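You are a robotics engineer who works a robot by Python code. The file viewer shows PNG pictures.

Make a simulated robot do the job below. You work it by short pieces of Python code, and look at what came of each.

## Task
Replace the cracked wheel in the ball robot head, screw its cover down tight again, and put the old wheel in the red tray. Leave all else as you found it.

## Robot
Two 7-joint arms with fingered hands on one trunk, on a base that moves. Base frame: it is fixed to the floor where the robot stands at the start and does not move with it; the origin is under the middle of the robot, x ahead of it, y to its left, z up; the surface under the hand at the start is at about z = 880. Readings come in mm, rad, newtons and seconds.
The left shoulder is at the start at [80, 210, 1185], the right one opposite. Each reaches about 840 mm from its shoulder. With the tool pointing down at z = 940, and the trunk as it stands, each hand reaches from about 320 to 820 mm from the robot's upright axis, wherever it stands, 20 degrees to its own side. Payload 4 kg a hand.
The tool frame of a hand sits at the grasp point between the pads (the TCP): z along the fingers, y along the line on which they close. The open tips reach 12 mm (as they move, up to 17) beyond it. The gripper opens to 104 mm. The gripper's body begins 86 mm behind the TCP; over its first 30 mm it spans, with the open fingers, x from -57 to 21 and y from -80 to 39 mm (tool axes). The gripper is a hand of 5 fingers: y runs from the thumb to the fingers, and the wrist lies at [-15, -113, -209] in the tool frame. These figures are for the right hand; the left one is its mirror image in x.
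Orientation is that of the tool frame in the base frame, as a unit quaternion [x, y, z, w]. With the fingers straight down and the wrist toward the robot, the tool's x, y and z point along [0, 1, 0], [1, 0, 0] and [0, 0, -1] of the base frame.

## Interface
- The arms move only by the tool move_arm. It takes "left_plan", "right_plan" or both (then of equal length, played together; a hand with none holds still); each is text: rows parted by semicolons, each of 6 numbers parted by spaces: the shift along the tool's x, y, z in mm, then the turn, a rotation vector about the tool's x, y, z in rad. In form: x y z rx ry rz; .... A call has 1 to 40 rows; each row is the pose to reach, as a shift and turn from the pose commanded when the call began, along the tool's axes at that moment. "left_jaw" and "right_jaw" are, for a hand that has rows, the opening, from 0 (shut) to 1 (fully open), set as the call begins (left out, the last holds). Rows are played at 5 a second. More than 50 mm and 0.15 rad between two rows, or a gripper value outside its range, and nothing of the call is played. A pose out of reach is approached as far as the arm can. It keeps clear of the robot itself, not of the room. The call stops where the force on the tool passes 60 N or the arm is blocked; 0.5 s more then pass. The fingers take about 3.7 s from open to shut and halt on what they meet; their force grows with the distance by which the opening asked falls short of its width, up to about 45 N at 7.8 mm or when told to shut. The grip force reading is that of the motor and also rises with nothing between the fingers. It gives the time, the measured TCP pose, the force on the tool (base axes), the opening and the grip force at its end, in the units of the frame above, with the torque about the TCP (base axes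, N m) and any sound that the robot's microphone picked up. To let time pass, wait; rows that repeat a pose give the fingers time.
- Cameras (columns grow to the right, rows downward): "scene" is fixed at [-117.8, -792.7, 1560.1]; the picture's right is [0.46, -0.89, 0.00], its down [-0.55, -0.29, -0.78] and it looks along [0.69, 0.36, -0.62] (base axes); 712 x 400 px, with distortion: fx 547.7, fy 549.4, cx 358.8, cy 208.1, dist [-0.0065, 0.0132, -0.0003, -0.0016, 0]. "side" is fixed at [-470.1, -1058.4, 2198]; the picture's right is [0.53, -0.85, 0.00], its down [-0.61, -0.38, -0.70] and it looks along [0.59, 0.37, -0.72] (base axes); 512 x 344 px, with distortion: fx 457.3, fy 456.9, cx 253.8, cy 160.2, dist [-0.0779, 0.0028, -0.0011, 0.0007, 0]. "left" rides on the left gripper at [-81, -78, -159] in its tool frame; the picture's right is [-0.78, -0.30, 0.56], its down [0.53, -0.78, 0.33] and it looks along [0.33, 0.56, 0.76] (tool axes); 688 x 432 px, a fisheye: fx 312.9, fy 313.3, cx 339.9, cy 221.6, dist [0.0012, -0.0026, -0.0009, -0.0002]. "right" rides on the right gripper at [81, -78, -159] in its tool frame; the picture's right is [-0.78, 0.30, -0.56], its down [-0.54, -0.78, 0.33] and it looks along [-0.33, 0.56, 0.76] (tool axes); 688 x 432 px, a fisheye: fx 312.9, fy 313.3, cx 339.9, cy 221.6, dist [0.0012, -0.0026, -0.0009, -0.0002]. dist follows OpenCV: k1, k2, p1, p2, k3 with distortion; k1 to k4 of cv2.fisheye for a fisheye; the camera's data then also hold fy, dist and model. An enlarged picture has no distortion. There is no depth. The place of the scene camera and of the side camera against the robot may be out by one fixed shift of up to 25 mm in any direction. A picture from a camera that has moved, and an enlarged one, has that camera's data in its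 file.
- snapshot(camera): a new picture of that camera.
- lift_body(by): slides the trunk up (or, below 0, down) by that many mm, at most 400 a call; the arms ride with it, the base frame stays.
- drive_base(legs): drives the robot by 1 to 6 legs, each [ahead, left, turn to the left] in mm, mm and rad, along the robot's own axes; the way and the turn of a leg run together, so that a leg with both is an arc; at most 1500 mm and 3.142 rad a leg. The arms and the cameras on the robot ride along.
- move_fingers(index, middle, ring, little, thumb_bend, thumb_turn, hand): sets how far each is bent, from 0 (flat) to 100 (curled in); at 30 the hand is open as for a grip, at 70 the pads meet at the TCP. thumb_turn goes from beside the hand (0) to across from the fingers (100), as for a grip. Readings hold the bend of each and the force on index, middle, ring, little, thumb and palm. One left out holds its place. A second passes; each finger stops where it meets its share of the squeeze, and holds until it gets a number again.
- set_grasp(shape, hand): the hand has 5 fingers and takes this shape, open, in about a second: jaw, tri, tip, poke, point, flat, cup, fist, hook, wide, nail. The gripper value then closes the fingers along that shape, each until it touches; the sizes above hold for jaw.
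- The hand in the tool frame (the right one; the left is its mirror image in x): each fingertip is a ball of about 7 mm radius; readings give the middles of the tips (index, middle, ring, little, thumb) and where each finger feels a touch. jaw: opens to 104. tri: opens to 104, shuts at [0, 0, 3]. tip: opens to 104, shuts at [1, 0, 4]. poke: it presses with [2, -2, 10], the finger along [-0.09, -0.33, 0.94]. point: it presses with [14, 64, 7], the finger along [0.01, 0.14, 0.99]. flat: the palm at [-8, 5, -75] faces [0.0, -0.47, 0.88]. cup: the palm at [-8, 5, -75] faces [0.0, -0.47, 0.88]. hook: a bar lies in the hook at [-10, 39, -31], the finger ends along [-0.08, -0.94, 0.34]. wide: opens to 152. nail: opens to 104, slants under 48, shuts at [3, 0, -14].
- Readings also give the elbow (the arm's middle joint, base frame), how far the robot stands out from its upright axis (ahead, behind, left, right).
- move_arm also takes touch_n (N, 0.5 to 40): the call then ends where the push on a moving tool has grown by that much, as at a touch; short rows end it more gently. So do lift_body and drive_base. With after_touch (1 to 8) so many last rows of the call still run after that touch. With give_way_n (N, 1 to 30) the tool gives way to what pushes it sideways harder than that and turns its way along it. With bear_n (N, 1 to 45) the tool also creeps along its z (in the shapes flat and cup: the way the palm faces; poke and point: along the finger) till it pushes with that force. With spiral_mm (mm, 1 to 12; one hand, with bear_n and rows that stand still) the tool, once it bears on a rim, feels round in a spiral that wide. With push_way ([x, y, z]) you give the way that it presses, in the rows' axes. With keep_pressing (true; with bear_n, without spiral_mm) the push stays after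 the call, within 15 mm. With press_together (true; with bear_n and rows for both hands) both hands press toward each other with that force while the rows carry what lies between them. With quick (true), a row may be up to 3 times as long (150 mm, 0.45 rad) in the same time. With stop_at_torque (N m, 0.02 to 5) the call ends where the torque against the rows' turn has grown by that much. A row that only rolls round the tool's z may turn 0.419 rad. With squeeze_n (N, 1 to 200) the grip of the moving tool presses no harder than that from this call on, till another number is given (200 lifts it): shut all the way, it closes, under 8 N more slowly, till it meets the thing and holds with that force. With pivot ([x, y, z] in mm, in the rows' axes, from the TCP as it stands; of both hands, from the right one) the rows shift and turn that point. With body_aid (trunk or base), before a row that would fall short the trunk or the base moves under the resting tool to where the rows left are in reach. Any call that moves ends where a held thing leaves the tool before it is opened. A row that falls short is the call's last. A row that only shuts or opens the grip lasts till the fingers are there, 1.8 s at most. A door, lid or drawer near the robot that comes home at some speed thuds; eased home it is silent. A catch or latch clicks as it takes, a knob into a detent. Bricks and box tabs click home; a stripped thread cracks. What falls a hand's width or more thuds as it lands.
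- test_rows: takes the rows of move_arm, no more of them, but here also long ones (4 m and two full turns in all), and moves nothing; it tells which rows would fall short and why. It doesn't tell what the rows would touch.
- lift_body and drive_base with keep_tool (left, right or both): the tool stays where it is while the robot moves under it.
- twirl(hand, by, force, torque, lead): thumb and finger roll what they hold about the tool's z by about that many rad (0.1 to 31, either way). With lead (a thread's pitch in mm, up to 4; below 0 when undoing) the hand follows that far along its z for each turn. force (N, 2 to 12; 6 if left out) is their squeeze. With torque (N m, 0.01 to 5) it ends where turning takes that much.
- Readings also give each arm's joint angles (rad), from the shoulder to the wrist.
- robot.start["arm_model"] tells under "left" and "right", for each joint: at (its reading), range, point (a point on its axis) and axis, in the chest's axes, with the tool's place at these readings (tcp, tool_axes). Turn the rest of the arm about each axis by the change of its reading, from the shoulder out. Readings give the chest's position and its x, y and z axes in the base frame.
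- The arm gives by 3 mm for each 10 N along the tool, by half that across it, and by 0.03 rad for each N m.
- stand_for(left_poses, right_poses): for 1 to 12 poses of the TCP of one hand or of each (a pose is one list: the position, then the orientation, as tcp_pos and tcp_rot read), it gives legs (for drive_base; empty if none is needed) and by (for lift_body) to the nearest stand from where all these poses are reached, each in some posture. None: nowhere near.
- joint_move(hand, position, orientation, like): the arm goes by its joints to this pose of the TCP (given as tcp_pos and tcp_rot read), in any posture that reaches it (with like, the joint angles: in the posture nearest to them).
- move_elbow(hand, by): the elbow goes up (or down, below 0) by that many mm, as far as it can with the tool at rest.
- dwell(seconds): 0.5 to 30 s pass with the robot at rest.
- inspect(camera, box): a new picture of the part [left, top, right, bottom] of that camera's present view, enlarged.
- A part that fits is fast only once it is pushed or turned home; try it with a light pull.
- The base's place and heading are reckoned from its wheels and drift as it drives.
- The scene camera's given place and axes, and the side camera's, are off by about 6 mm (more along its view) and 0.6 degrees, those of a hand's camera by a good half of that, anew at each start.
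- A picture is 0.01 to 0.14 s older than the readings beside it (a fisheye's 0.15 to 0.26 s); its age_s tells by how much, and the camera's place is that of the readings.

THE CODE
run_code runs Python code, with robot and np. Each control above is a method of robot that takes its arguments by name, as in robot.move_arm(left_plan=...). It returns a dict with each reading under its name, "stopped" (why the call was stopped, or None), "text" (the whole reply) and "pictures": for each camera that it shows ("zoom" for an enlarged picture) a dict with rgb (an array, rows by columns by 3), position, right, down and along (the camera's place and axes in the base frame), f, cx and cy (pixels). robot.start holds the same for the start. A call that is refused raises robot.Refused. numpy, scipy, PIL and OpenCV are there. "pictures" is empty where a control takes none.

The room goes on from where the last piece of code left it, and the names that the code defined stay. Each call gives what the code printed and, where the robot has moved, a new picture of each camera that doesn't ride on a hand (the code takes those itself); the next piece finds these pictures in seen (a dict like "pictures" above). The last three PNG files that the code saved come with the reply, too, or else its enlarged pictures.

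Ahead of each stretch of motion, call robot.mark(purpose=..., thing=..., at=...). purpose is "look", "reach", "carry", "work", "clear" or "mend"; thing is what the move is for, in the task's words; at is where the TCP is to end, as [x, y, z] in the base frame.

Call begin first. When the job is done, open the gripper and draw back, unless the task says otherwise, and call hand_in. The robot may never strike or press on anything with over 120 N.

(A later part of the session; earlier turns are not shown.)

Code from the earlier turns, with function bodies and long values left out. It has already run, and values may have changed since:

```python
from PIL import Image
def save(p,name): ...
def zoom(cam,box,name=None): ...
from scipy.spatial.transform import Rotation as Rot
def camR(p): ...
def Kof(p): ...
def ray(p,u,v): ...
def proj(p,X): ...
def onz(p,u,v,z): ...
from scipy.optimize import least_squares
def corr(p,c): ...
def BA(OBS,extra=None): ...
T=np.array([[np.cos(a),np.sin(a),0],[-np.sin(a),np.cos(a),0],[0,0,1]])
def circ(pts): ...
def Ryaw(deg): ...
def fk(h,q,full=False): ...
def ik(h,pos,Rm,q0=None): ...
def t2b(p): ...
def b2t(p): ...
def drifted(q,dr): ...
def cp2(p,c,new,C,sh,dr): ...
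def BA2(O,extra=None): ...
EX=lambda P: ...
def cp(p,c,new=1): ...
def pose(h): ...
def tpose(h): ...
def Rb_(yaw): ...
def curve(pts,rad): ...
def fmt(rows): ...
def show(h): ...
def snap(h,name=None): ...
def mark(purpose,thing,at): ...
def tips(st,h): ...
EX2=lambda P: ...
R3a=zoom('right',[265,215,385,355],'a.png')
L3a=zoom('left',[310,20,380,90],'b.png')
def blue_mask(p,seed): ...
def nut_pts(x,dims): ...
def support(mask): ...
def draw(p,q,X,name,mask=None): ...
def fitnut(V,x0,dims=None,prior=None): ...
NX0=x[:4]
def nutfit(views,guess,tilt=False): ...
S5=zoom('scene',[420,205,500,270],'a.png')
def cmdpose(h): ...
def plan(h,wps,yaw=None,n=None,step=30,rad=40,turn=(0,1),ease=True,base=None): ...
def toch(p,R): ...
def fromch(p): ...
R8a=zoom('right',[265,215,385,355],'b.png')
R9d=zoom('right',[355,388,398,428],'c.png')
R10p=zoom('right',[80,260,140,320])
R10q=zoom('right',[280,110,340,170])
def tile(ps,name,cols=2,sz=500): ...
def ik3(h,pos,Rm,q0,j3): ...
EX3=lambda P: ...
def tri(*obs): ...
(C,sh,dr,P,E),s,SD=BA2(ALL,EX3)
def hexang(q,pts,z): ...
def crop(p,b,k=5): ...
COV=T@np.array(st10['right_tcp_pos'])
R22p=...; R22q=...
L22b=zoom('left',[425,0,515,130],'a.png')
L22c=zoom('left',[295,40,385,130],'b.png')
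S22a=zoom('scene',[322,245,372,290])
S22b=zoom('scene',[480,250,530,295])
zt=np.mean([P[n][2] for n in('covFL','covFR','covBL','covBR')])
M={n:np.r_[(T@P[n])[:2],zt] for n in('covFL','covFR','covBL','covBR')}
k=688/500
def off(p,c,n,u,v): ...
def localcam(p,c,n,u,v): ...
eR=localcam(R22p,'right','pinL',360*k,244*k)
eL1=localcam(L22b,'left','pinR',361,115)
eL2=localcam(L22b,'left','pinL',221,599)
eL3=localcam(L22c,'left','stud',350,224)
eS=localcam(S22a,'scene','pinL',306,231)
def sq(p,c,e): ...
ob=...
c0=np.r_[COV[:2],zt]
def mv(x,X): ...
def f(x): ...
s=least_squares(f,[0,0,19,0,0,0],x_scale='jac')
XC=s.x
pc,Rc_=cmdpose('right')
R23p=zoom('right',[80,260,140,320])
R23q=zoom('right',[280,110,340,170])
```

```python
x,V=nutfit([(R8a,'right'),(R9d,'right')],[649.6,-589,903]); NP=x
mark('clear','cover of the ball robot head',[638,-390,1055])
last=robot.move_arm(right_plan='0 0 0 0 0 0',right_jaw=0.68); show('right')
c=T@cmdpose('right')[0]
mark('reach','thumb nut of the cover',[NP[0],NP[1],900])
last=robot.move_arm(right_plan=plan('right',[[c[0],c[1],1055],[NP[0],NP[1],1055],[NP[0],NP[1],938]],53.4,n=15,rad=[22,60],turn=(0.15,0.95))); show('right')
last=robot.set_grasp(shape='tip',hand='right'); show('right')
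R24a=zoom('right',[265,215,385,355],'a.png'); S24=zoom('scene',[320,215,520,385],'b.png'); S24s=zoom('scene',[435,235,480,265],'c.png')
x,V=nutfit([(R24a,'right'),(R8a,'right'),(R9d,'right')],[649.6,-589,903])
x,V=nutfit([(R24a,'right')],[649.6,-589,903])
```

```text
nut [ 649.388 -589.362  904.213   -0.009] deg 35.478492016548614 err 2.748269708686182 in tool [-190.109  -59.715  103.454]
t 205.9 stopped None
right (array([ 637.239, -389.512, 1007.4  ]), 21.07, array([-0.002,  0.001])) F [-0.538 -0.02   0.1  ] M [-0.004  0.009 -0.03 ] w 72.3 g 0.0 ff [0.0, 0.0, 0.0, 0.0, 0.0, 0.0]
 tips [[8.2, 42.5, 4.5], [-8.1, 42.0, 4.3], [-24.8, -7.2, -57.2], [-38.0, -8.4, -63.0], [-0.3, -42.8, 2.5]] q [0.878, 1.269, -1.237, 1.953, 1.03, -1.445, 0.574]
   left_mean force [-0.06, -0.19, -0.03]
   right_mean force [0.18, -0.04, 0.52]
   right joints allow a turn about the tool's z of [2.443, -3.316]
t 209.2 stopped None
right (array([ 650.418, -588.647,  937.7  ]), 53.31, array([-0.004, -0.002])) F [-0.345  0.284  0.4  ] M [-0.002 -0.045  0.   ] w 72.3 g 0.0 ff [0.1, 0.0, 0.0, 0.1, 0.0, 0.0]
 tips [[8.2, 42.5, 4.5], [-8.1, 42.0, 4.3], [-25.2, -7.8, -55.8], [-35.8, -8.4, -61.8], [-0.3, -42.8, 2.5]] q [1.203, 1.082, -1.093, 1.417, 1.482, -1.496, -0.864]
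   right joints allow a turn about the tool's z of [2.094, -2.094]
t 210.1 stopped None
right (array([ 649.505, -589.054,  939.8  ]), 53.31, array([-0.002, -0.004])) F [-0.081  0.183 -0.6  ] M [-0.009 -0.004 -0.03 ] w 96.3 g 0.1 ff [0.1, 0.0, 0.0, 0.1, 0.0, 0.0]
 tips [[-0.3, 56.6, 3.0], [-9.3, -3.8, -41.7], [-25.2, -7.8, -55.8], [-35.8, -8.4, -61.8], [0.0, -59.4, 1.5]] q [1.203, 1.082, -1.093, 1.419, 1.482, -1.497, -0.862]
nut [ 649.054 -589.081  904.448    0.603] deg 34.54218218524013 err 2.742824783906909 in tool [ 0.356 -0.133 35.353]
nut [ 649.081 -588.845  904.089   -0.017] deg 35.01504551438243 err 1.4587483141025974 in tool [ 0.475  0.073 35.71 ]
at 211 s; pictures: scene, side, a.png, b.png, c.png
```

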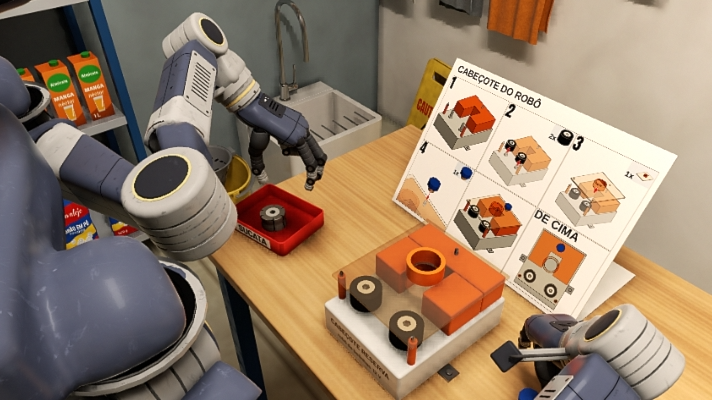

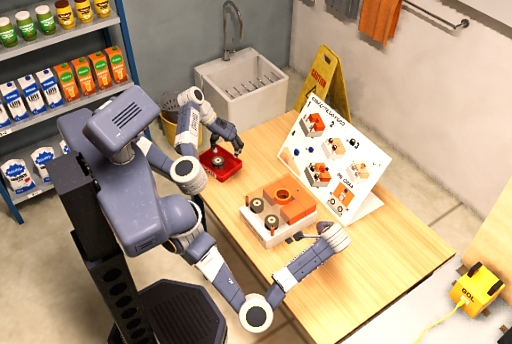

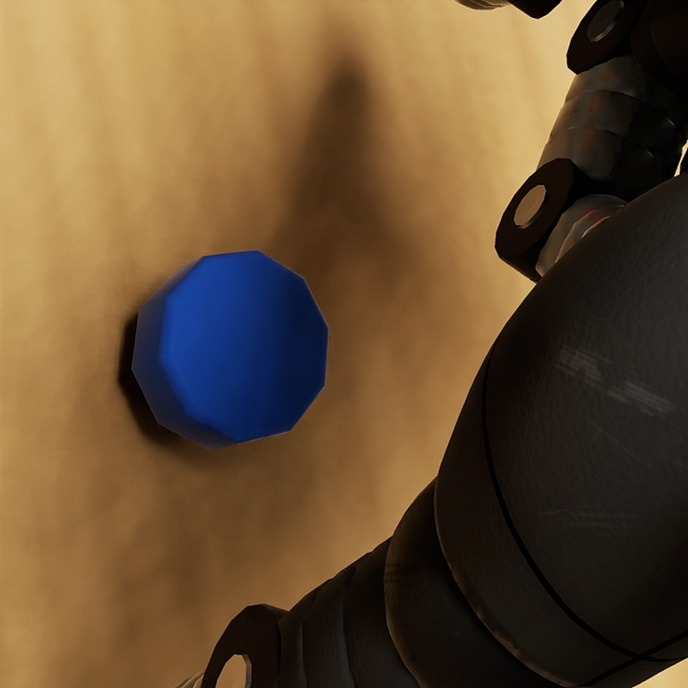

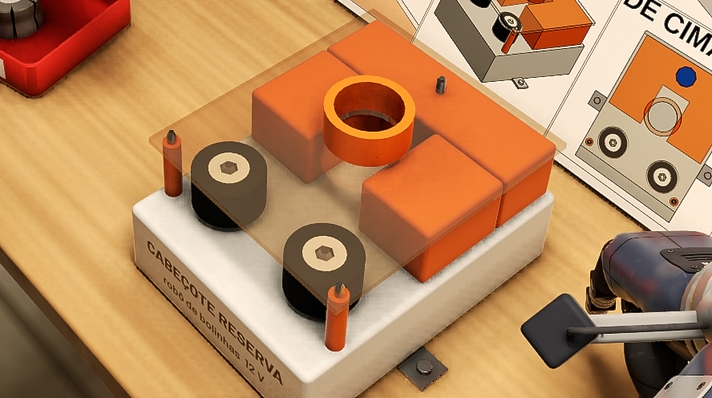

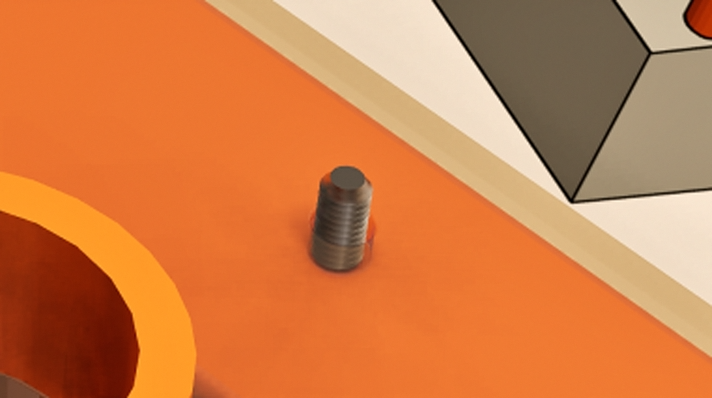

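```python
mark('reach','thumb nut of the cover',[649.2,-589,900.2])
last=robot.move_arm(right_plan=plan('right',[[649.2,-589.0,900.2]],53,n=9),right_jaw=0.38); show('right')
R25a=zoom('right',[265,215,385,355],'a.png')
x,V=nutfit([(R25a,'right')],[649.2,-589,904])
p,R=pose('right'); nt=R.T@(t2b(x[:3])-p)
if abs(nt[0])<1.6 and abs(nt[1])<2:
    last=robot.move_arm(right_plan='0 0 0 0 0 0',right_jaw=0,squeeze_n=8); show('right')
    R25b=zoom('right',[265,215,385,355],'b.png'); x,V=nutfit([(R25b,'right')],[649.2,-589,904],True)
```

```text
t 215.0 stopped None
right (array([ 649.109, -589.886,  898.4  ]), 53.31, array([-0.002, -0.004])) F [ 0.619 -0.162  0.3  ] M [-0.05  -0.011  0.02 ] w 36.8 g 0.0 ff [0.0, 0.0, 0.0, 0.0, 0.0, 0.0]
 tips [[0.4, 25.4, 3.3], [-9.6, -4.3, -46.5], [-25.2, -7.8, -55.8], [-36.5, -8.5, -61.0], [-0.2, -26.3, 3.2]] q [1.222, 1.011, -1.145, 1.393, 1.438, -1.436, -0.929]
   right joints allow a turn about the tool's z of [2.269, -2.094]
nut [ 648.848 -590.812  903.525   -0.021] deg 34.82478230295239 err 2.2929182395717085 in tool [-0.345 -0.921 -5.121]
t 216.3 stopped None
right (array([ 649.068, -589.795,  898.4  ]), 53.31, array([-0.002, -0.004])) F [0.416 0.295 0.   ] M [ 0.001  0.022 -0.01 ] w 23.0 g 8.4 ff [7.4, 0.0, 0.0, 0.0, 7.5, 0.1]
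 tips [[-0.4, 18.1, 4.0], [-8.5, -4.1, -50.4], [-25.3, -7.3, -60.1], [-36.2, -7.6, -66.4], [-0.1, -21.2, 3.8]] q [1.222, 1.011, -1.145, 1.393, 1.438, -1.436, -0.929]
   left_mean force [-0.03, 0.19, -0.15]
   right_mean force [0.33, 0.01, 0.17]
   right_touch [[-1.4, 12.3, 5.3], None, None, None, [-0.9, -15.8, 3.2]]
   right joints allow a turn about the tool's z of [2.269, -2.094]
nut [ 648.232 -591.407  903.948   -0.034    0.001   -0.044] deg 34.03345342855382 err 4.398346224290182 in tool [-0.294 -1.817 -5.54 ]
at 216 s; pictures: scene, side, a.png, b.png
```

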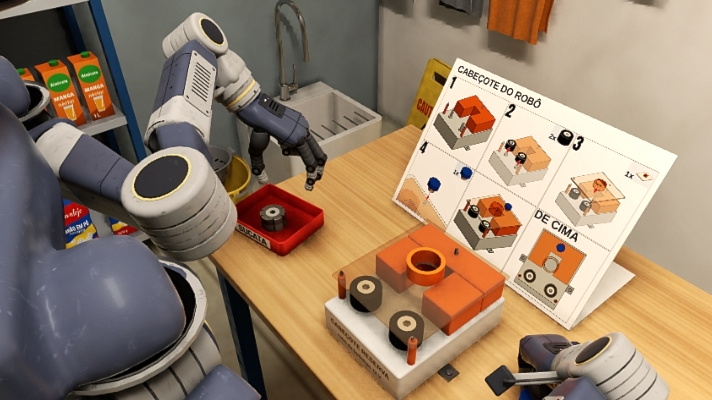

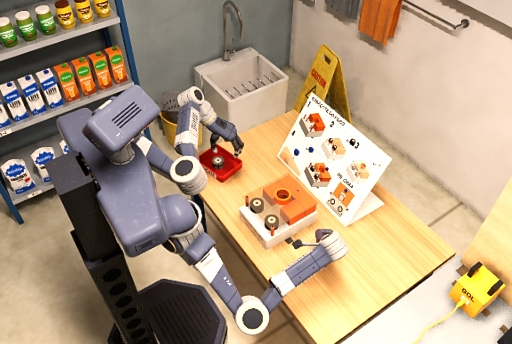

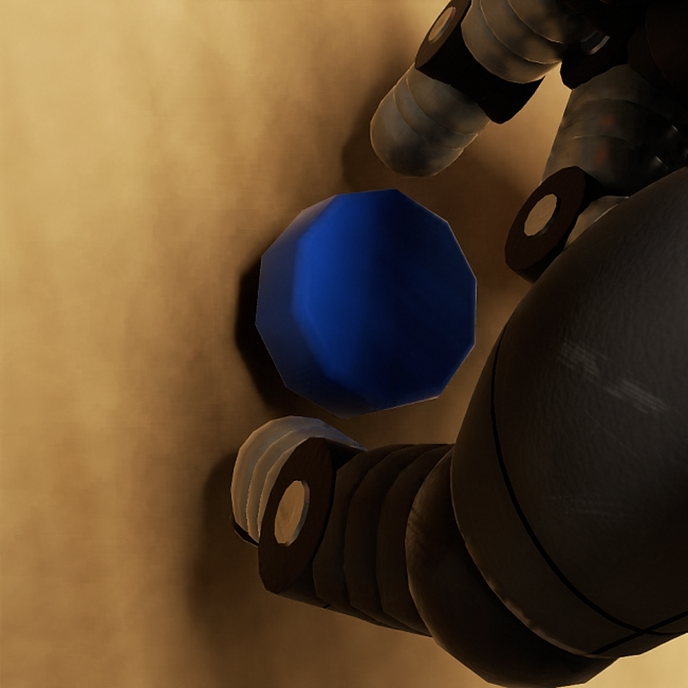

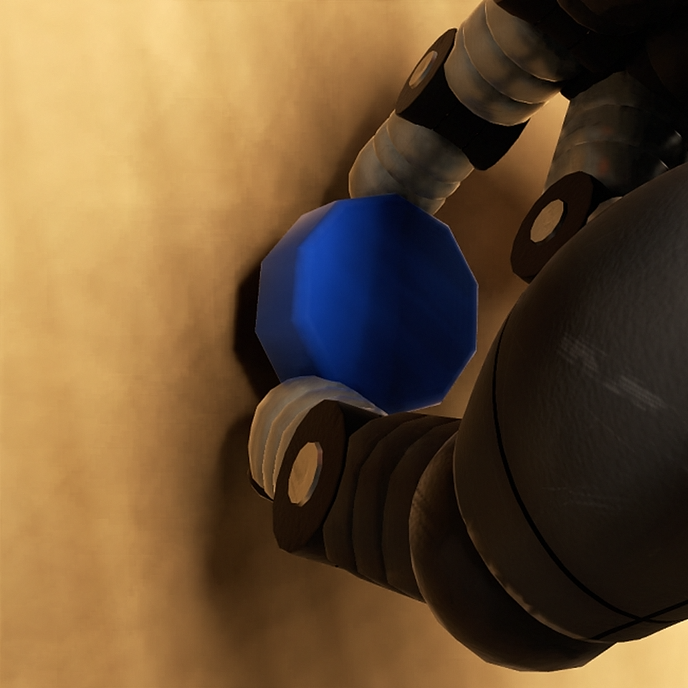

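```python
ST=np.array([703.2,-389.0,998.5])
h0=ST-Ryaw(112)@[-0.3,-1.6,0]
c=T@cmdpose('right')[0]
rp=plan('right',[[c[0],c[1],1055],[h0[0],h0[1],1055],[h0[0],h0[1],1023]],112,n=19,rad=[60,16],turn=(0.2,0.92))
t=robot.test_rows(right_plan=rp)['text']; print(t)
if t.startswith('every row'):
    mark('carry','thumb nut of the cover',[h0[0],h0[1],1014])
    last=robot.move_arm(right_plan=rp); show('right')
    R26a=zoom('right',[265,215,385,355],'a.png'); L26a=zoom('left',[305,15,375,85],'b.png'); S26=zoom('scene',[430,218,490,262],'c.png'); st26=dict(last)
    x,V=nutfit([(R26a,'right'),(S26,'scene')],ST+[0,0,30],True)
```

```text
every row is in reach
right fingertips at the last pose, as now bent (base frame): [[485.0, -622.0, 1019.0], [493.0, -644.0, 1074.0], [509.0, -648.0, 1083.0], [520.0, -649.0, 1089.0], [483.0, -661.0, 1020.0]]
t 220.5 stopped None
right (array([ 702.017, -386.524, 1023.1  ]), 111.69, array([-0.001,  0.002])) F [-0.65  -0.508 -0.1  ] M [ 0.    0.   -0.02] w 22.5 g 7.8 ff [7.7, 0.0, 0.0, 0.0, 7.6, 0.0]
 tips [[-0.6, 17.2, 5.0], [-7.7, -2.3, -58.7], [-25.5, -4.0, -65.5], [-35.9, -6.1, -71.4], [-0.1, -21.2, 3.8]] q [0.454, 1.431, -1.051, 0.888, 1.789, -1.831, -1.422]
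   right_touch [[-0.9, 12.8, 4.4], None, None, None, [-0.8, -15.9, 3.0]]
   right joints allow a turn about the tool's z of [4.363, -0.524]
nut [ 705.053 -386.61  1025.889    0.382    0.115   -0.026] deg 21.89336655627031 err 4.078661033147793 in tool [-2.789 -1.197 -2.791]
at 221 s; pictures: scene, side, a.png, b.png, c.png
```

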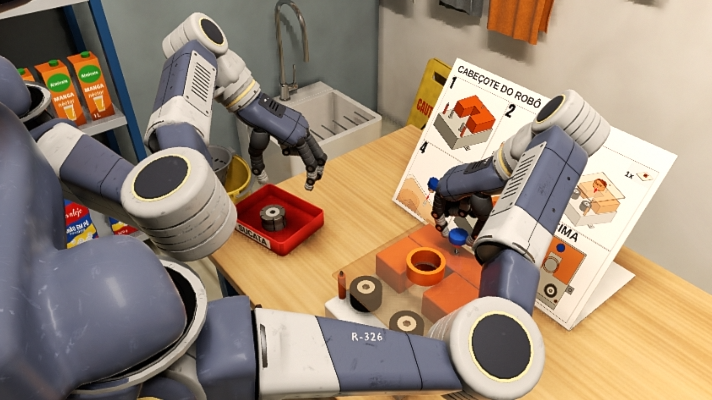

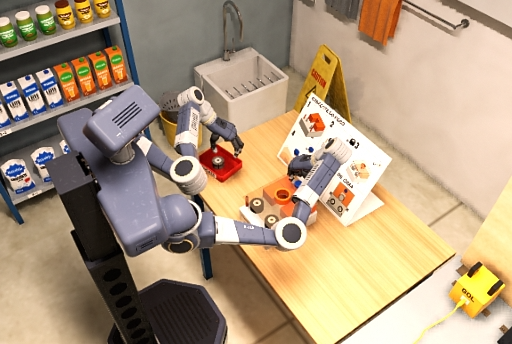

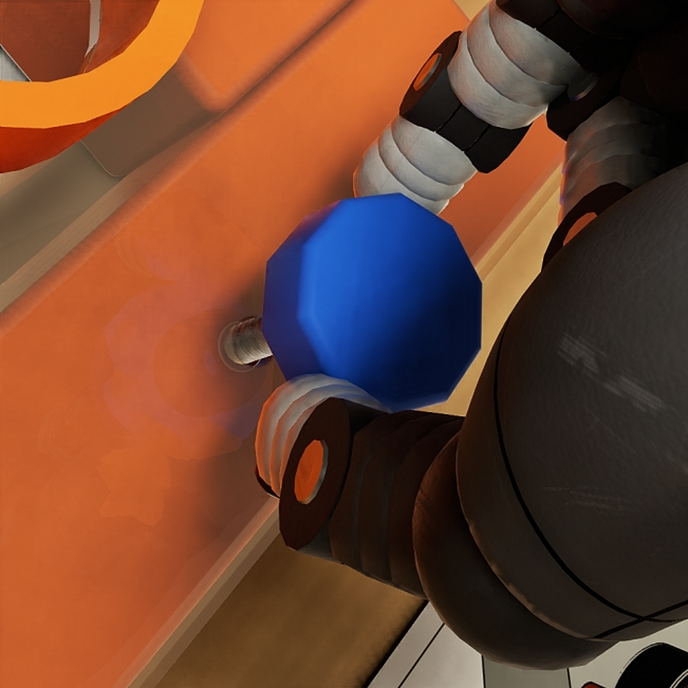

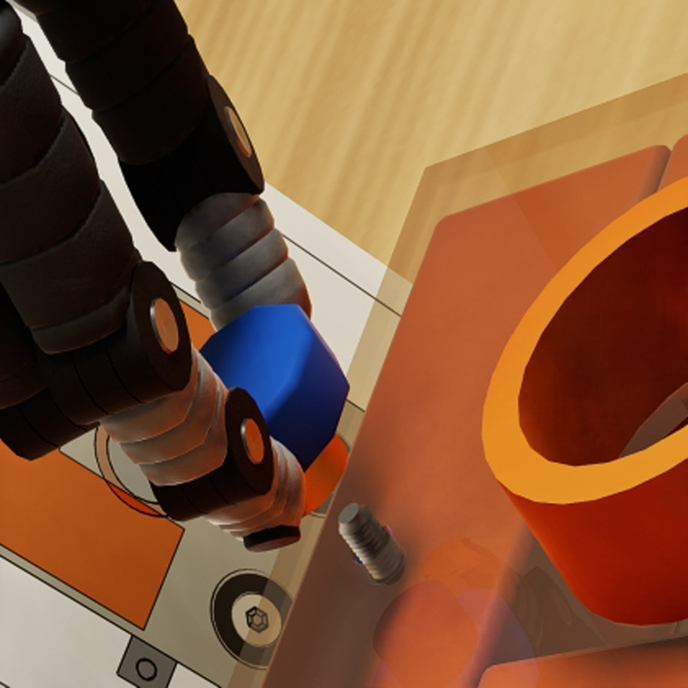

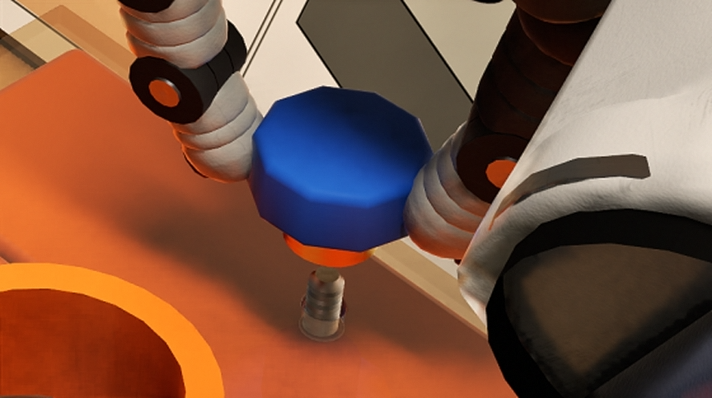

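```python
def nutv(x,d):
    r,h,ch=d[:3]; an=x[3]+np.arange(10)*np.pi/5; Rm=Rot.from_rotvec([x[4],x[5],0]).as_matrix()
    ring=lambda r,z,an=an: np.c_[r*np.cos(an),r*np.sin(an),np.full(len(an),z)]
    f=lambda L:(L@Rm.T+x[:3])@T
    return {'t':f(ring(r,-ch)),'b':f(ring(r,-h)),'n':f(ring(d[3],-d[4],np.linspace(0,2*np.pi,720)))}
def vres(x,d,obs):
    Mv=nutv(x,d); r=[]
    for q,pts in obs:
        for kx,L in pts.items():
            pr=proj(q,Mv[kx])
            for uv in L:
                e=pr-uv; i=np.argmin((e**2).sum(1))
                if kx=='n':
                    tg=pr[(i+1)%719]-pr[i-1 if i else -2]; tg/=np.linalg.norm(tg); r.append(e[i,0]*tg[1]-e[i,1]*tg[0])
                else: r+=list(e[i])
    return np.array(r)
P['studb']=t2b([*(T@P['stud'])[:2],985.7])
eS=localcam(S24s,'scene','stud',348,178); eL=localcam(L26a,'left','stud',348,512); eR=localcam(R26a,'right','studb',239,344); print(eS,eL,eR)
obs=[(sq(S26,'scene',eS),{'t':[(276,101),(323,86),(374,91),(417,118),(431,152),(252,137)],'b':[(248,178),(259,215),(305,244),(357,251),(408,236)],'n':[(283,237),(297,256),(326,266),(350,265),(373,252)]}),
(sq(R26a,'right',eR),{'t':[(340,199),(401,193),(454,226),(482,280),(481,345),(446,401),(390,412)],'b':[(266,260),(262,320)]}),
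(sq(L26a,'left',eL),{'t':[(255,306),(301,305)],'b':[(350,387),(335,432)],'n':[(348,450),(340,480),(320,505)]})]
s=least_squares(lambda z:np.r_[vres(z[:6],[z[6],z[7],1.0,z[8],z[9]],obs)],[704,-387,1025,0.38,0,0,14.6,12,8,21],x_scale='jac'); z=s.x; print(z,np.sqrt(np.mean(s.fun**2)),np.sqrt(np.diag(np.linalg.inv(s.jac.T@s.jac)))*1.5)
bot=z[:3]+Rot.from_rotvec([z[4],z[5],0]).apply([0,0,-z[9]]); print('bottom',bot,'stud',T@P['stud'],bot-T@P['stud'])
p,R=pose('right'); print('bottom in tool',R.T@(t2b(bot)-p),'tilt in tool',R.T@t2b([z[4],z[5],0])); print(T@cmdpose('right')[0])
ZN=z
```

```text
[-0.351 -0.003 -0.374] [-0.066  0.444 -0.721] [-0.421 -0.83  -0.475]
[ 704.407 -387.291 1026.169    0.392   -0.023    0.033   14.761   11.572    8.794   20.031] 3.6390403087529135 [0.086 0.094 0.119 0.005 0.009 0.008 0.065 0.155 0.354 0.359]
bottom [ 703.744 -387.742 1006.154] stud [ 702.742 -389.037  997.058] [1.002 1.295 9.096]
bottom in tool [-1.155 -1.804 16.943] tilt in tool [0.009 0.039 0.   ]
[ 702.42  -387.733 1023.169]
at 221 s; pictures: scene, side
```

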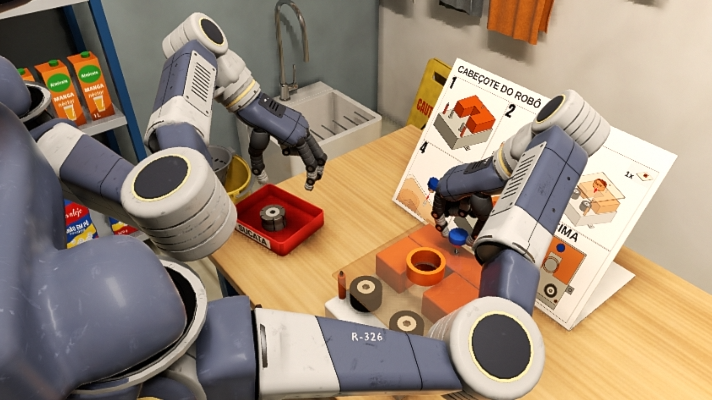

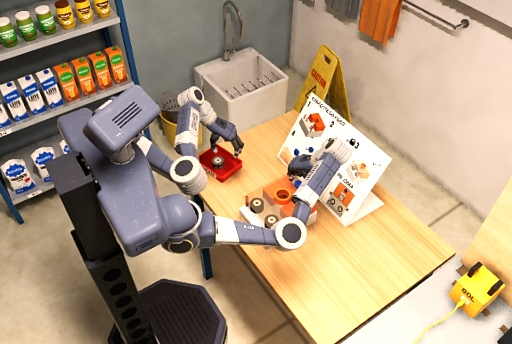

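```python
mark('carry','thumb nut of the cover',[701.2,-388.3,1012])
last=robot.move_arm(right_plan=plan('right',[[701.2,-388.3,1021],[701.2,-388.3,1007]],112,n=11,rad=1,ease=False),touch_n=2.5); show('right')
R27a=zoom('right',[265,215,385,355],'a.png'); L27a=zoom('left',[305,15,375,85],'b.png'); S27=zoom('scene',[420,205,500,270]); st27=dict(last)
Image.fromarray(np.vstack([S5['rgb'],S27['rgb']]).astype(np.uint8)).save('c.png')
```

```text
t 222.9 stopped stopped in row 9 (right hand): the force on the tool changed by as much as was asked; the commanded pose now lies on the row's line, as far along as the tool got
right (array([ 700.261, -388.728, 1013.8  ]), 112.15, array([-0.001,  0.002])) F [ 0.579 -0.071 -0.1  ] M [-0.023 -0.021 -0.01 ] w 22.5 g 8.1 ff [7.7, 0.0, 0.0, 0.0, 8.3, 0.0]
 tips [[-0.6, 17.2, 5.0], [-7.7, -2.3, -58.7], [-25.5, -4.0, -65.5], [-35.9, -6.1, -71.4], [-0.1, -21.2, 3.8]] q [0.459, 1.408, -1.054, 0.895, 1.777, -1.826, -1.44]
   right_touch [[-1.1, 13.1, 4.4], None, None, None, [-0.3, -15.4, 3.3]]
   right joints allow a turn about the tool's z of [4.363, -0.524]
   stopped in row 9 (right hand) the force on the tool changed by as much as was asked; the commanded pose now lies on the row's line, as far along as the tool got
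at 223 s; pictures: scene, side, a.png, b.png, c.png
```

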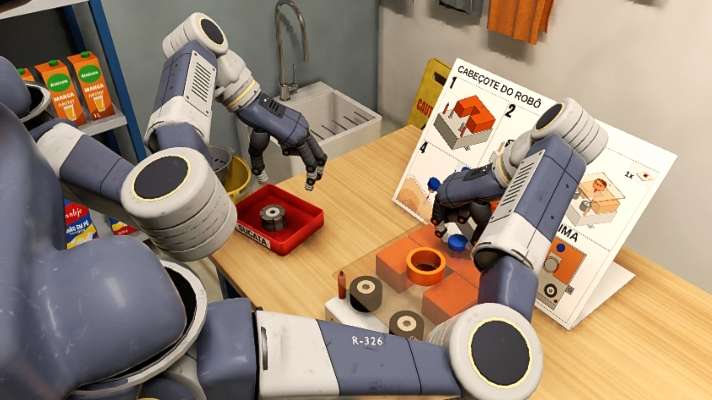

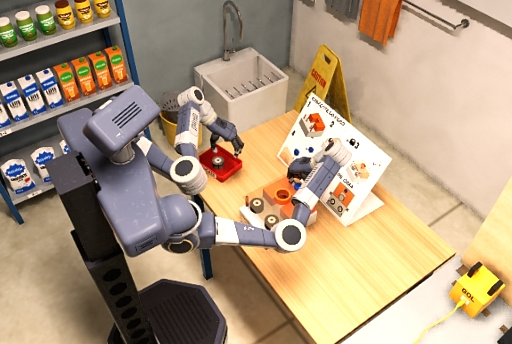

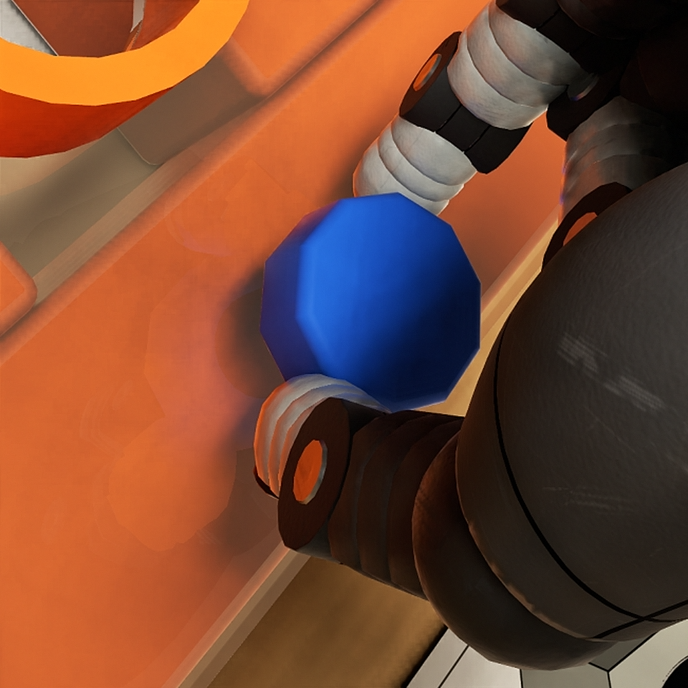

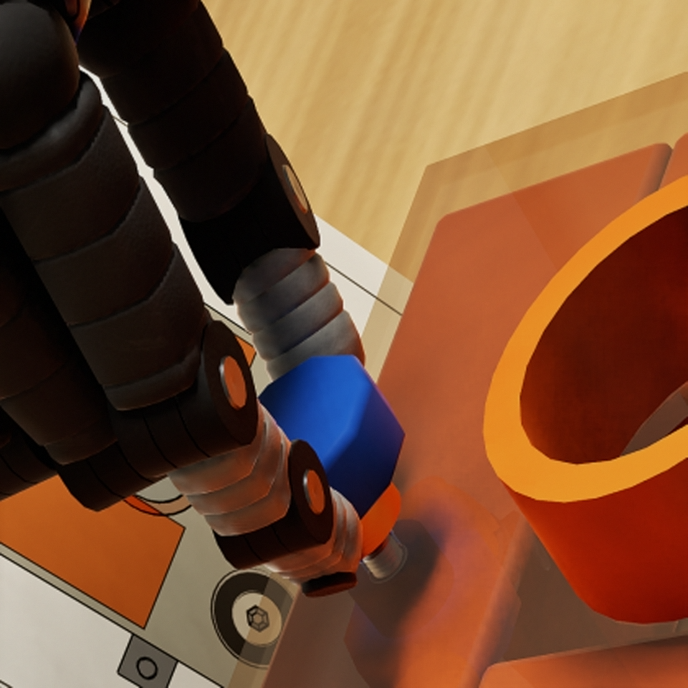

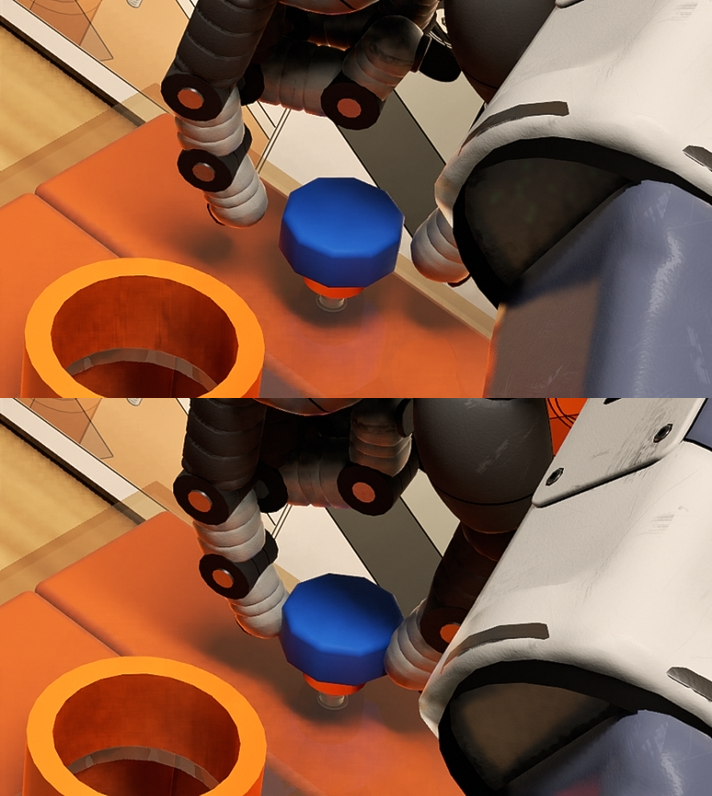

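```python
angs=np.cumsum([0.05,0.1]+[0.145]*20+[0.1,0.05]); print(angs[-1])
rp=fmt([[0,0,0,0,0,a_] for a_ in angs]); PV=[-1.5,-1.7,0]
t=robot.test_rows(right_plan=rp)['text']; print(t)
if t.startswith('every row'):
    mark('work','thumb nut of the cover',[703,-389,1012.5])
    last=robot.move_arm(right_plan=rp,pivot=PV,bear_n=2.5,stop_at_torque=0.15); show('right'); print(T@np.array(last['right_elbow']))
    R28a=zoom('right',[265,215,385,355],'a.png'); L28a=zoom('left',[305,15,375,85],'b.png'); S28=zoom('scene',[420,205,500,270]); st28=dict(last)
    Image.fromarray(np.vstack([S5['rgb'],S28['rgb']]).astype(np.uint8)).save('c.png')
```

```text
3.2
every row is in reach
right fingertips at the last pose, as now bent (base frame): [[481.0, -657.0, 1008.0], [475.0, -637.0, 1071.0], [458.0, -634.0, 1077.0], [447.0, -630.0, 1083.0], [485.0, -619.0, 1009.0]]
t 228.0 stopped None
right (array([ 705.948, -389.701, 1010.6  ]), -71.4, array([ 0.003, -0.003])) F [ 1.787 -1.065  3.6  ] M [ 0.022 -0.001  0.01 ] w 21.1 g 8.2 ff [9.0, 0.1, 0.1, 0.1, 7.6, 0.0]
 tips [[-0.6, 17.2, 5.0], [-7.7, -2.3, -58.7], [-25.5, -4.0, -65.5], [-35.9, -6.1, -71.4], [-0.1, -21.2, 3.8]] q [0.279, 1.618, -1.513, 1.304, 1.061, -2.035, 2.136]
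   right_touch [[-0.7, 12.9, 4.8], None, None, None, [-1.3, -16.2, 4.6]]
   right joints allow a turn about the tool's z of [1.047, -3.665]
[ 515.386 -556.235 1204.1  ]
at 228 s; pictures: scene, side, a.png, b.png, c.png
```

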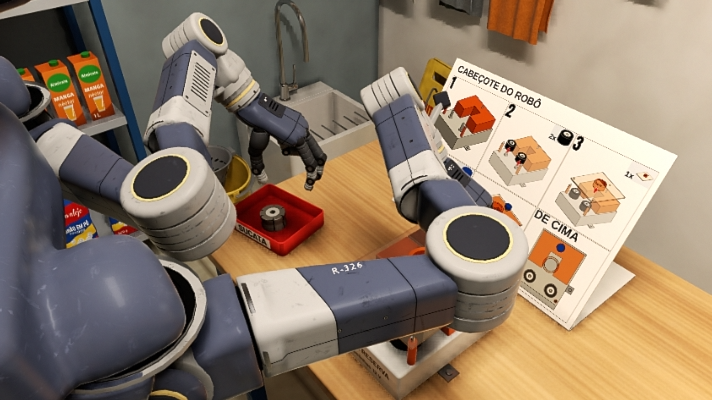

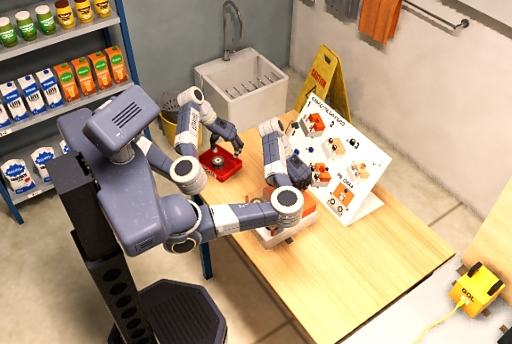

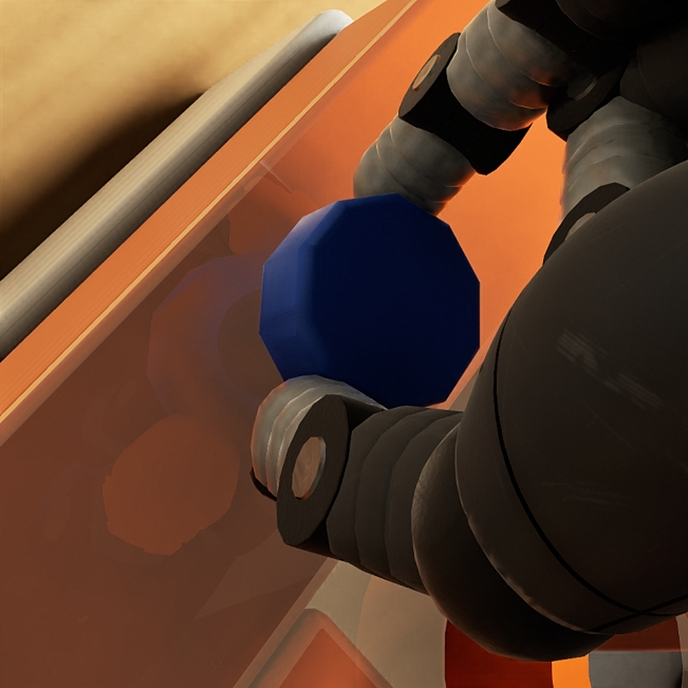

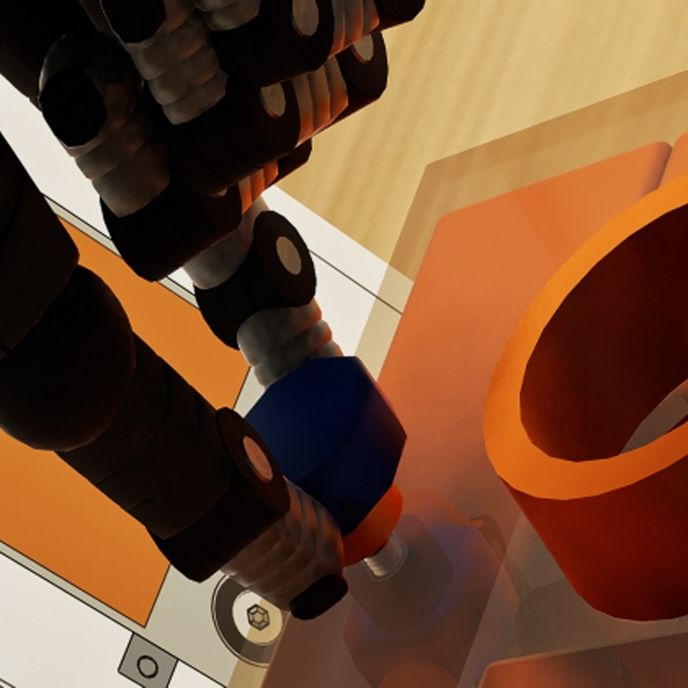

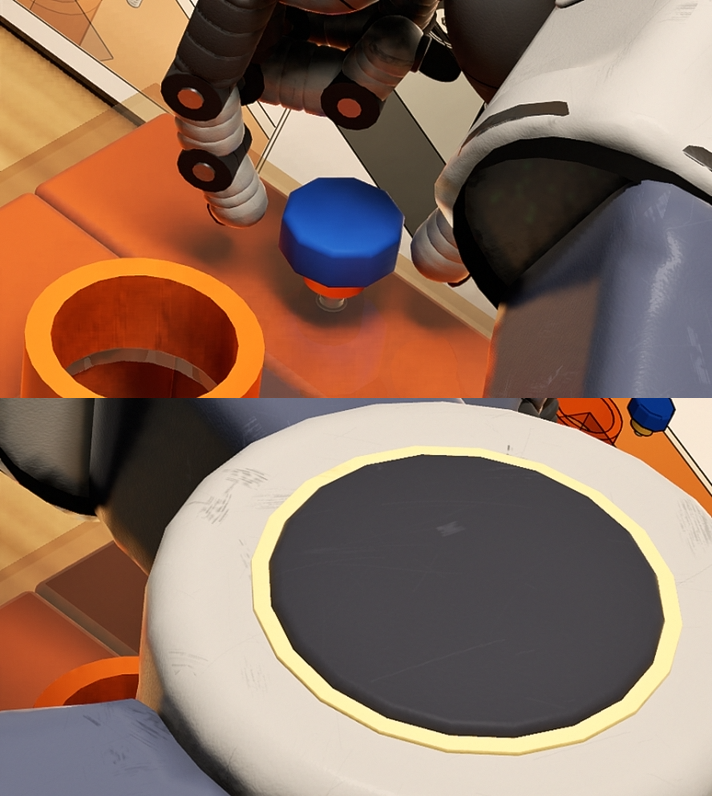

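```python
print(T@cmdpose('right')[0])
last=robot.move_arm(right_plan=fmt([[0,0,-z_,0,0,0] for z_ in (1.0,2.0,2.8,2.8,2.8)])); show('right')
L29a=zoom('left',[305,15,375,85])
Image.fromarray(np.hstack([crop(p,[290,340,430,600],3) for p in(L27a,L28a,L29a)])).save('a.png')
```

```text
[ 705.538 -390.458 1011.312]
t 229.1 stopped None
right (array([ 705.958, -390.462, 1013.3  ]), -71.29, array([-0.002, -0.001])) F [ 0.863 -0.71  -4.1  ] M [-0.001 -0.022  0.02 ] w 20.5 g 8.3 ff [7.3, 0.0, 0.0, 0.1, 6.6, 0.0]
 tips [[-0.6, 17.2, 5.0], [-7.7, -2.3, -58.7], [-25.5, -4.0, -65.5], [-35.9, -6.1, -71.4], [-0.1, -21.2, 3.8]] q [0.281, 1.705, -1.618, 1.307, 1.189, -1.962, 2.171]
   left_mean force [-0.22, -0.26, -0.2]
   right_mean force [0.19, -1.21, -3.64]
   right_touch [[-1.1, 12.8, 5.1], None, None, None, [-0.8, -15.9, 3.5]]
   right joints allow a turn about the tool's z of [1.047, -3.665]
at 229 s; pictures: scene, side, a.png
```

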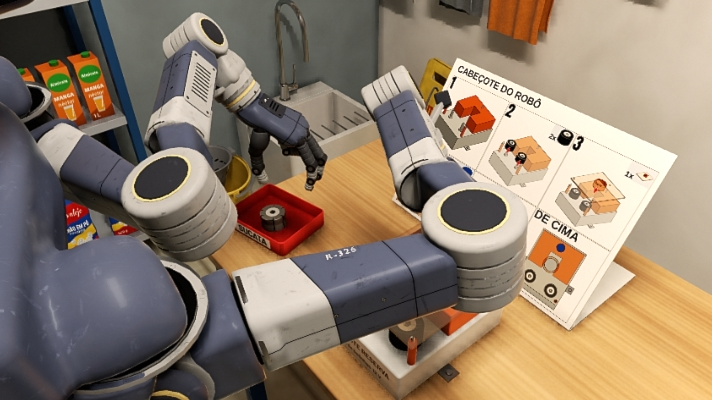

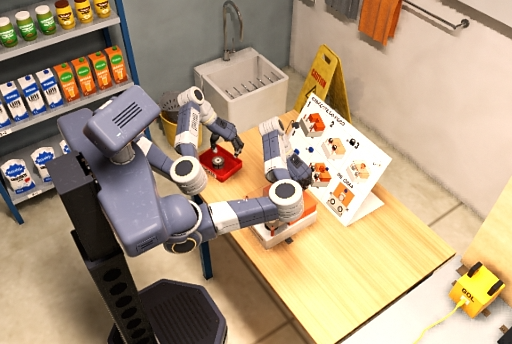

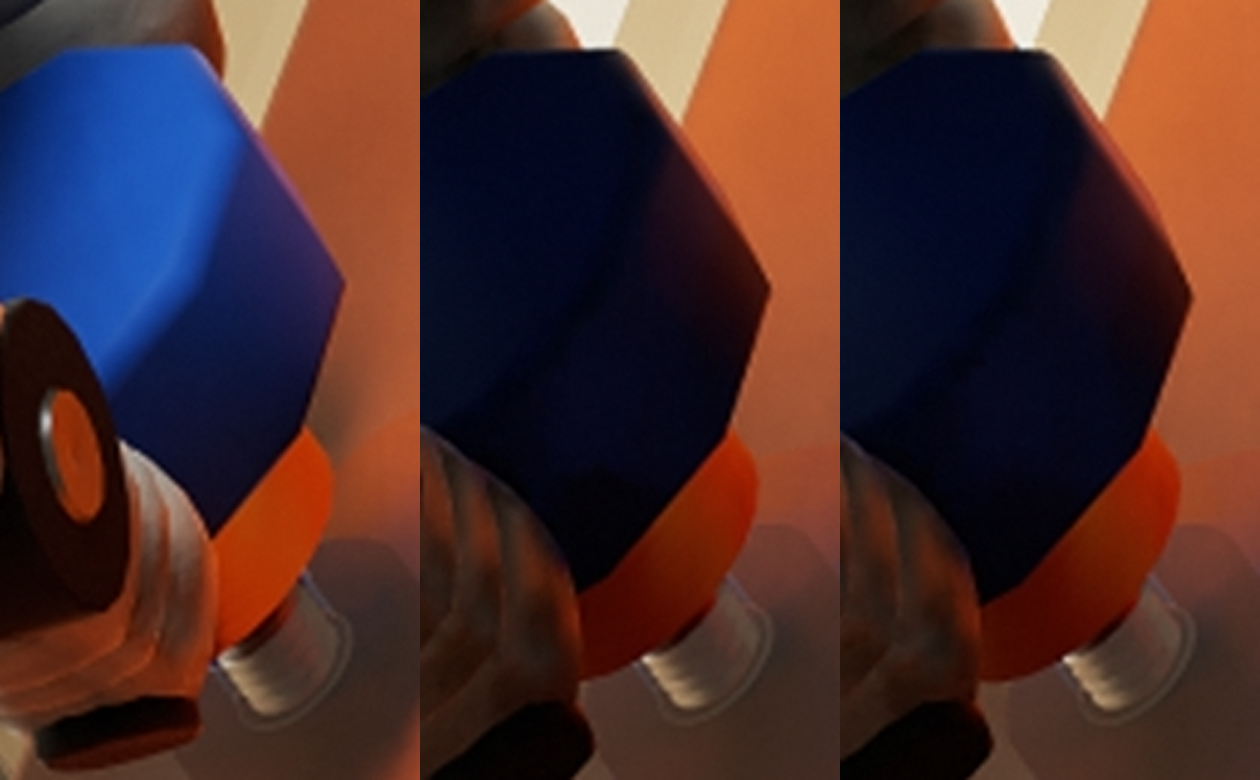

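```python
mark('work','thumb nut of the cover',[703.2,-389.1,1008])
c=T@cmdpose('right')[0]
last=robot.move_arm(right_plan=plan('right',[[704.6,-389.8,1012.4]],None,n=3),right_jaw=0.37); show('right')
last=robot.move_arm(right_plan=plan('right',[[703.2,-389.1,1012.2]],35,n=20)); show('right')
last=robot.twirl(hand='right',by=12.57,force=8,lead=1.0,torque=0.15); show('right')
R30a=zoom('right',[265,215,385,355],'a.png'); L30a=zoom('left',[305,15,375,85],'b.png')
x,V=nutfit([(R30a,'right'),(L30a,'left')],[703,-389,1014])
```

```text
t 231.8 stopped None
right (array([ 705.562, -390.31 , 1013.2  ]), -71.29, array([-0.001, -0.003])) F [ 0.487 -0.112 -0.1  ] M [-0.01  -0.026 -0.02 ] w 36.0 g 0.2 ff [0.0, 0.0, 0.0, 0.1, 0.0, 0.1]
 tips [[-0.3, 26.1, 4.1], [-8.3, -3.7, -47.7], [-24.9, -7.0, -56.3], [-36.1, -8.2, -61.4], [-0.6, -27.1, 2.4]] q [0.276, 1.758, -1.688, 1.309, 1.265, -1.915, 2.194]
   right joints allow a turn about the tool's z of [1.047, -3.84]
t 236.0 stopped None
right (array([ 703.327, -388.24 , 1012.6  ]), 34.86, array([0., 0.])) F [ 0.447 -0.02  -0.3  ] M [0.015 0.04  0.   ] w 36.0 g 0.1 ff [0.1, 0.1, 0.0, 0.1, 0.0, 0.1]
 tips [[-0.3, 26.1, 4.1], [-8.3, -3.7, -47.7], [-24.9, -7.0, -56.3], [-36.1, -8.2, -61.4], [-0.6, -27.1, 2.4]] q [0.853, 1.667, -1.538, 1.625, 1.541, -0.962, 0.211]
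   right joints allow a turn about the tool's z of [0.349, -1.92]
t 274.3 stopped None
right (array([ 702.821, -390.545, 1011.1  ]), 34.69, array([-0.002,  0.001])) F [ 0.041 -0.091  0.   ] M [-0.003  0.031  0.   ] w 28.0 g 0.1 ff [0.1, 0.0, 0.0, 0.0, 0.0, 0.0]
 tips [[7.2, 22.2, 5.2], [-7.4, -3.1, -51.2], [-25.1, -6.4, -58.1], [-37.8, -6.7, -65.1], [-8.0, -22.3, 3.4]] q [0.853, 1.663, -1.539, 1.623, 1.538, -0.96, 0.211]
   left_mean force [0.07, -0.23, 0.08]
   right_mean force [1.85, 0.25, 0.04]
   fingers rolled 12.566
   strokes 18
nut [ 702.808 -389.492 1013.046    0.122] deg 6.975822542353111 err 2.101331008670608 in tool [ 0.875  0.586 -1.946]
at 274 s; pictures: scene, side, a.png, b.png
```

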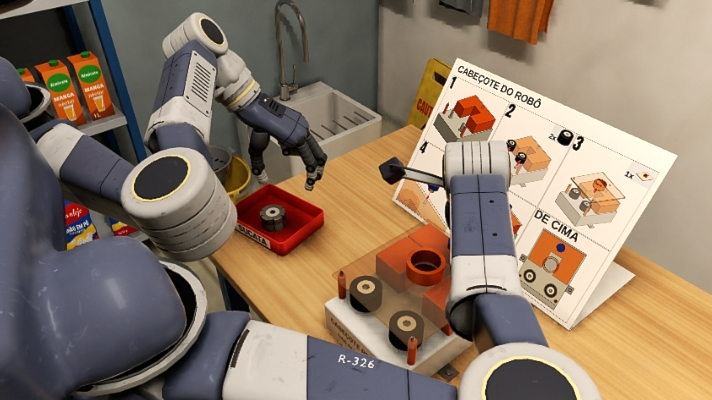

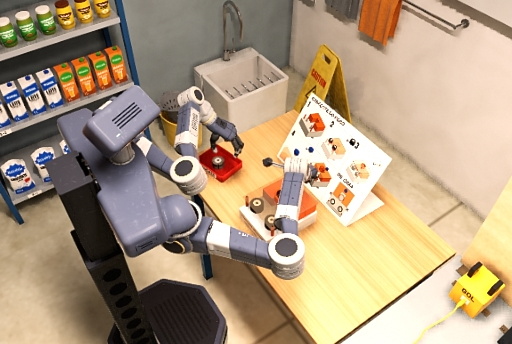

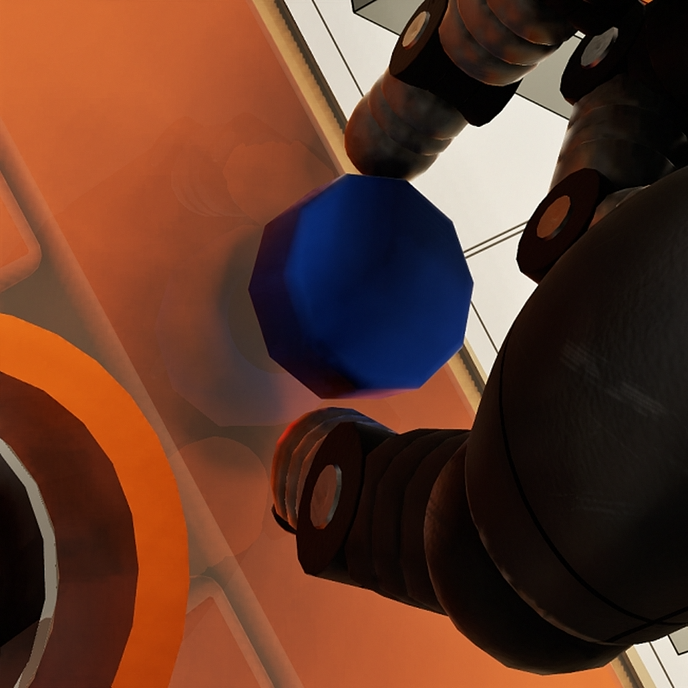

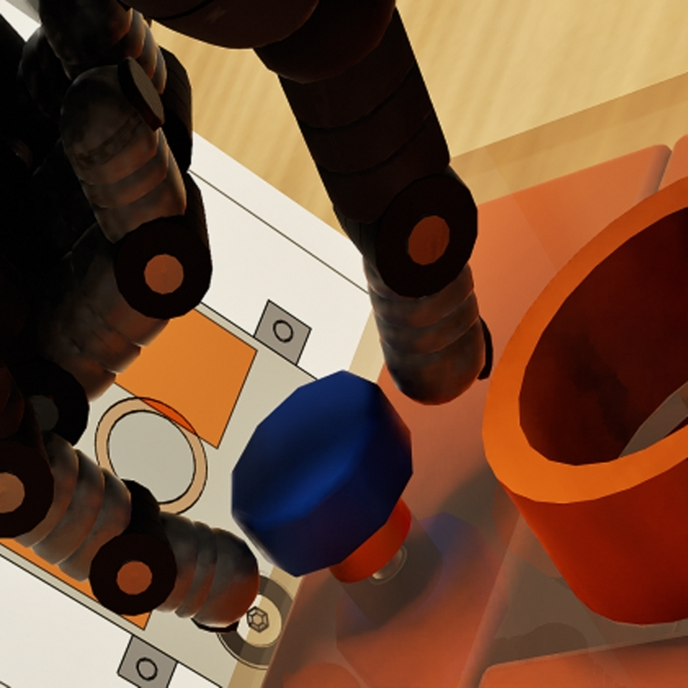

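```python
print('tight at start');x,V=nutfit([(R3a,'right'),(L3a,'left')],NX0[:3])
mark('work','thumb nut of the cover',[703.2,-389.1,1008])
last=robot.twirl(hand='right',by=18,force=8,lead=1.2,torque=0.15); show('right')
R31a=zoom('right',[265,215,385,355],'a.png'); L31a=zoom('left',[305,15,375,85],'b.png')
x,V=nutfit([(R31a,'right'),(L31a,'left')],[703,-389,1012])
```

```text
tight at start
nut [ 703.969 -389.244 1011.879    0.016] deg 0.9310652017110959 err 1.8210961474018197 in tool [ 0.417  1.683 -0.78 ]
t 312.6 stopped the twist at the wrist rose to the torque asked for
right (array([ 703.49 , -388.605, 1011.9  ]), 57.01, array([-0.005,  0.01 ])) F [ 0.508 -0.65  -0.5  ] M [-0.004  0.009 -0.02 ] w 29.5 g 0.0 ff [0.0, 0.0, 0.1, 0.1, 0.1, 0.0]
 tips [[-0.2, 21.9, 3.2], [-8.6, -3.8, -48.7], [-24.5, -7.7, -57.5], [-35.9, -8.6, -65.1], [-0.5, -23.3, 3.3]] q [0.475, 1.014, -0.581, 1.452, 1.049, -1.721, -0.497]
   left_mean force [0.01, -0.13, 0.04]
   right_mean force [0.67, -0.72, 0.28]
   fingers rolled 4.869
   strokes 9
nut [ 702.048 -388.718 1013.204    0.346] deg 19.836086058104637 err 2.7143030905311796 in tool [ 1.161 -0.872 -1.298]
at 313 s; pictures: scene, side, a.png, b.png
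```

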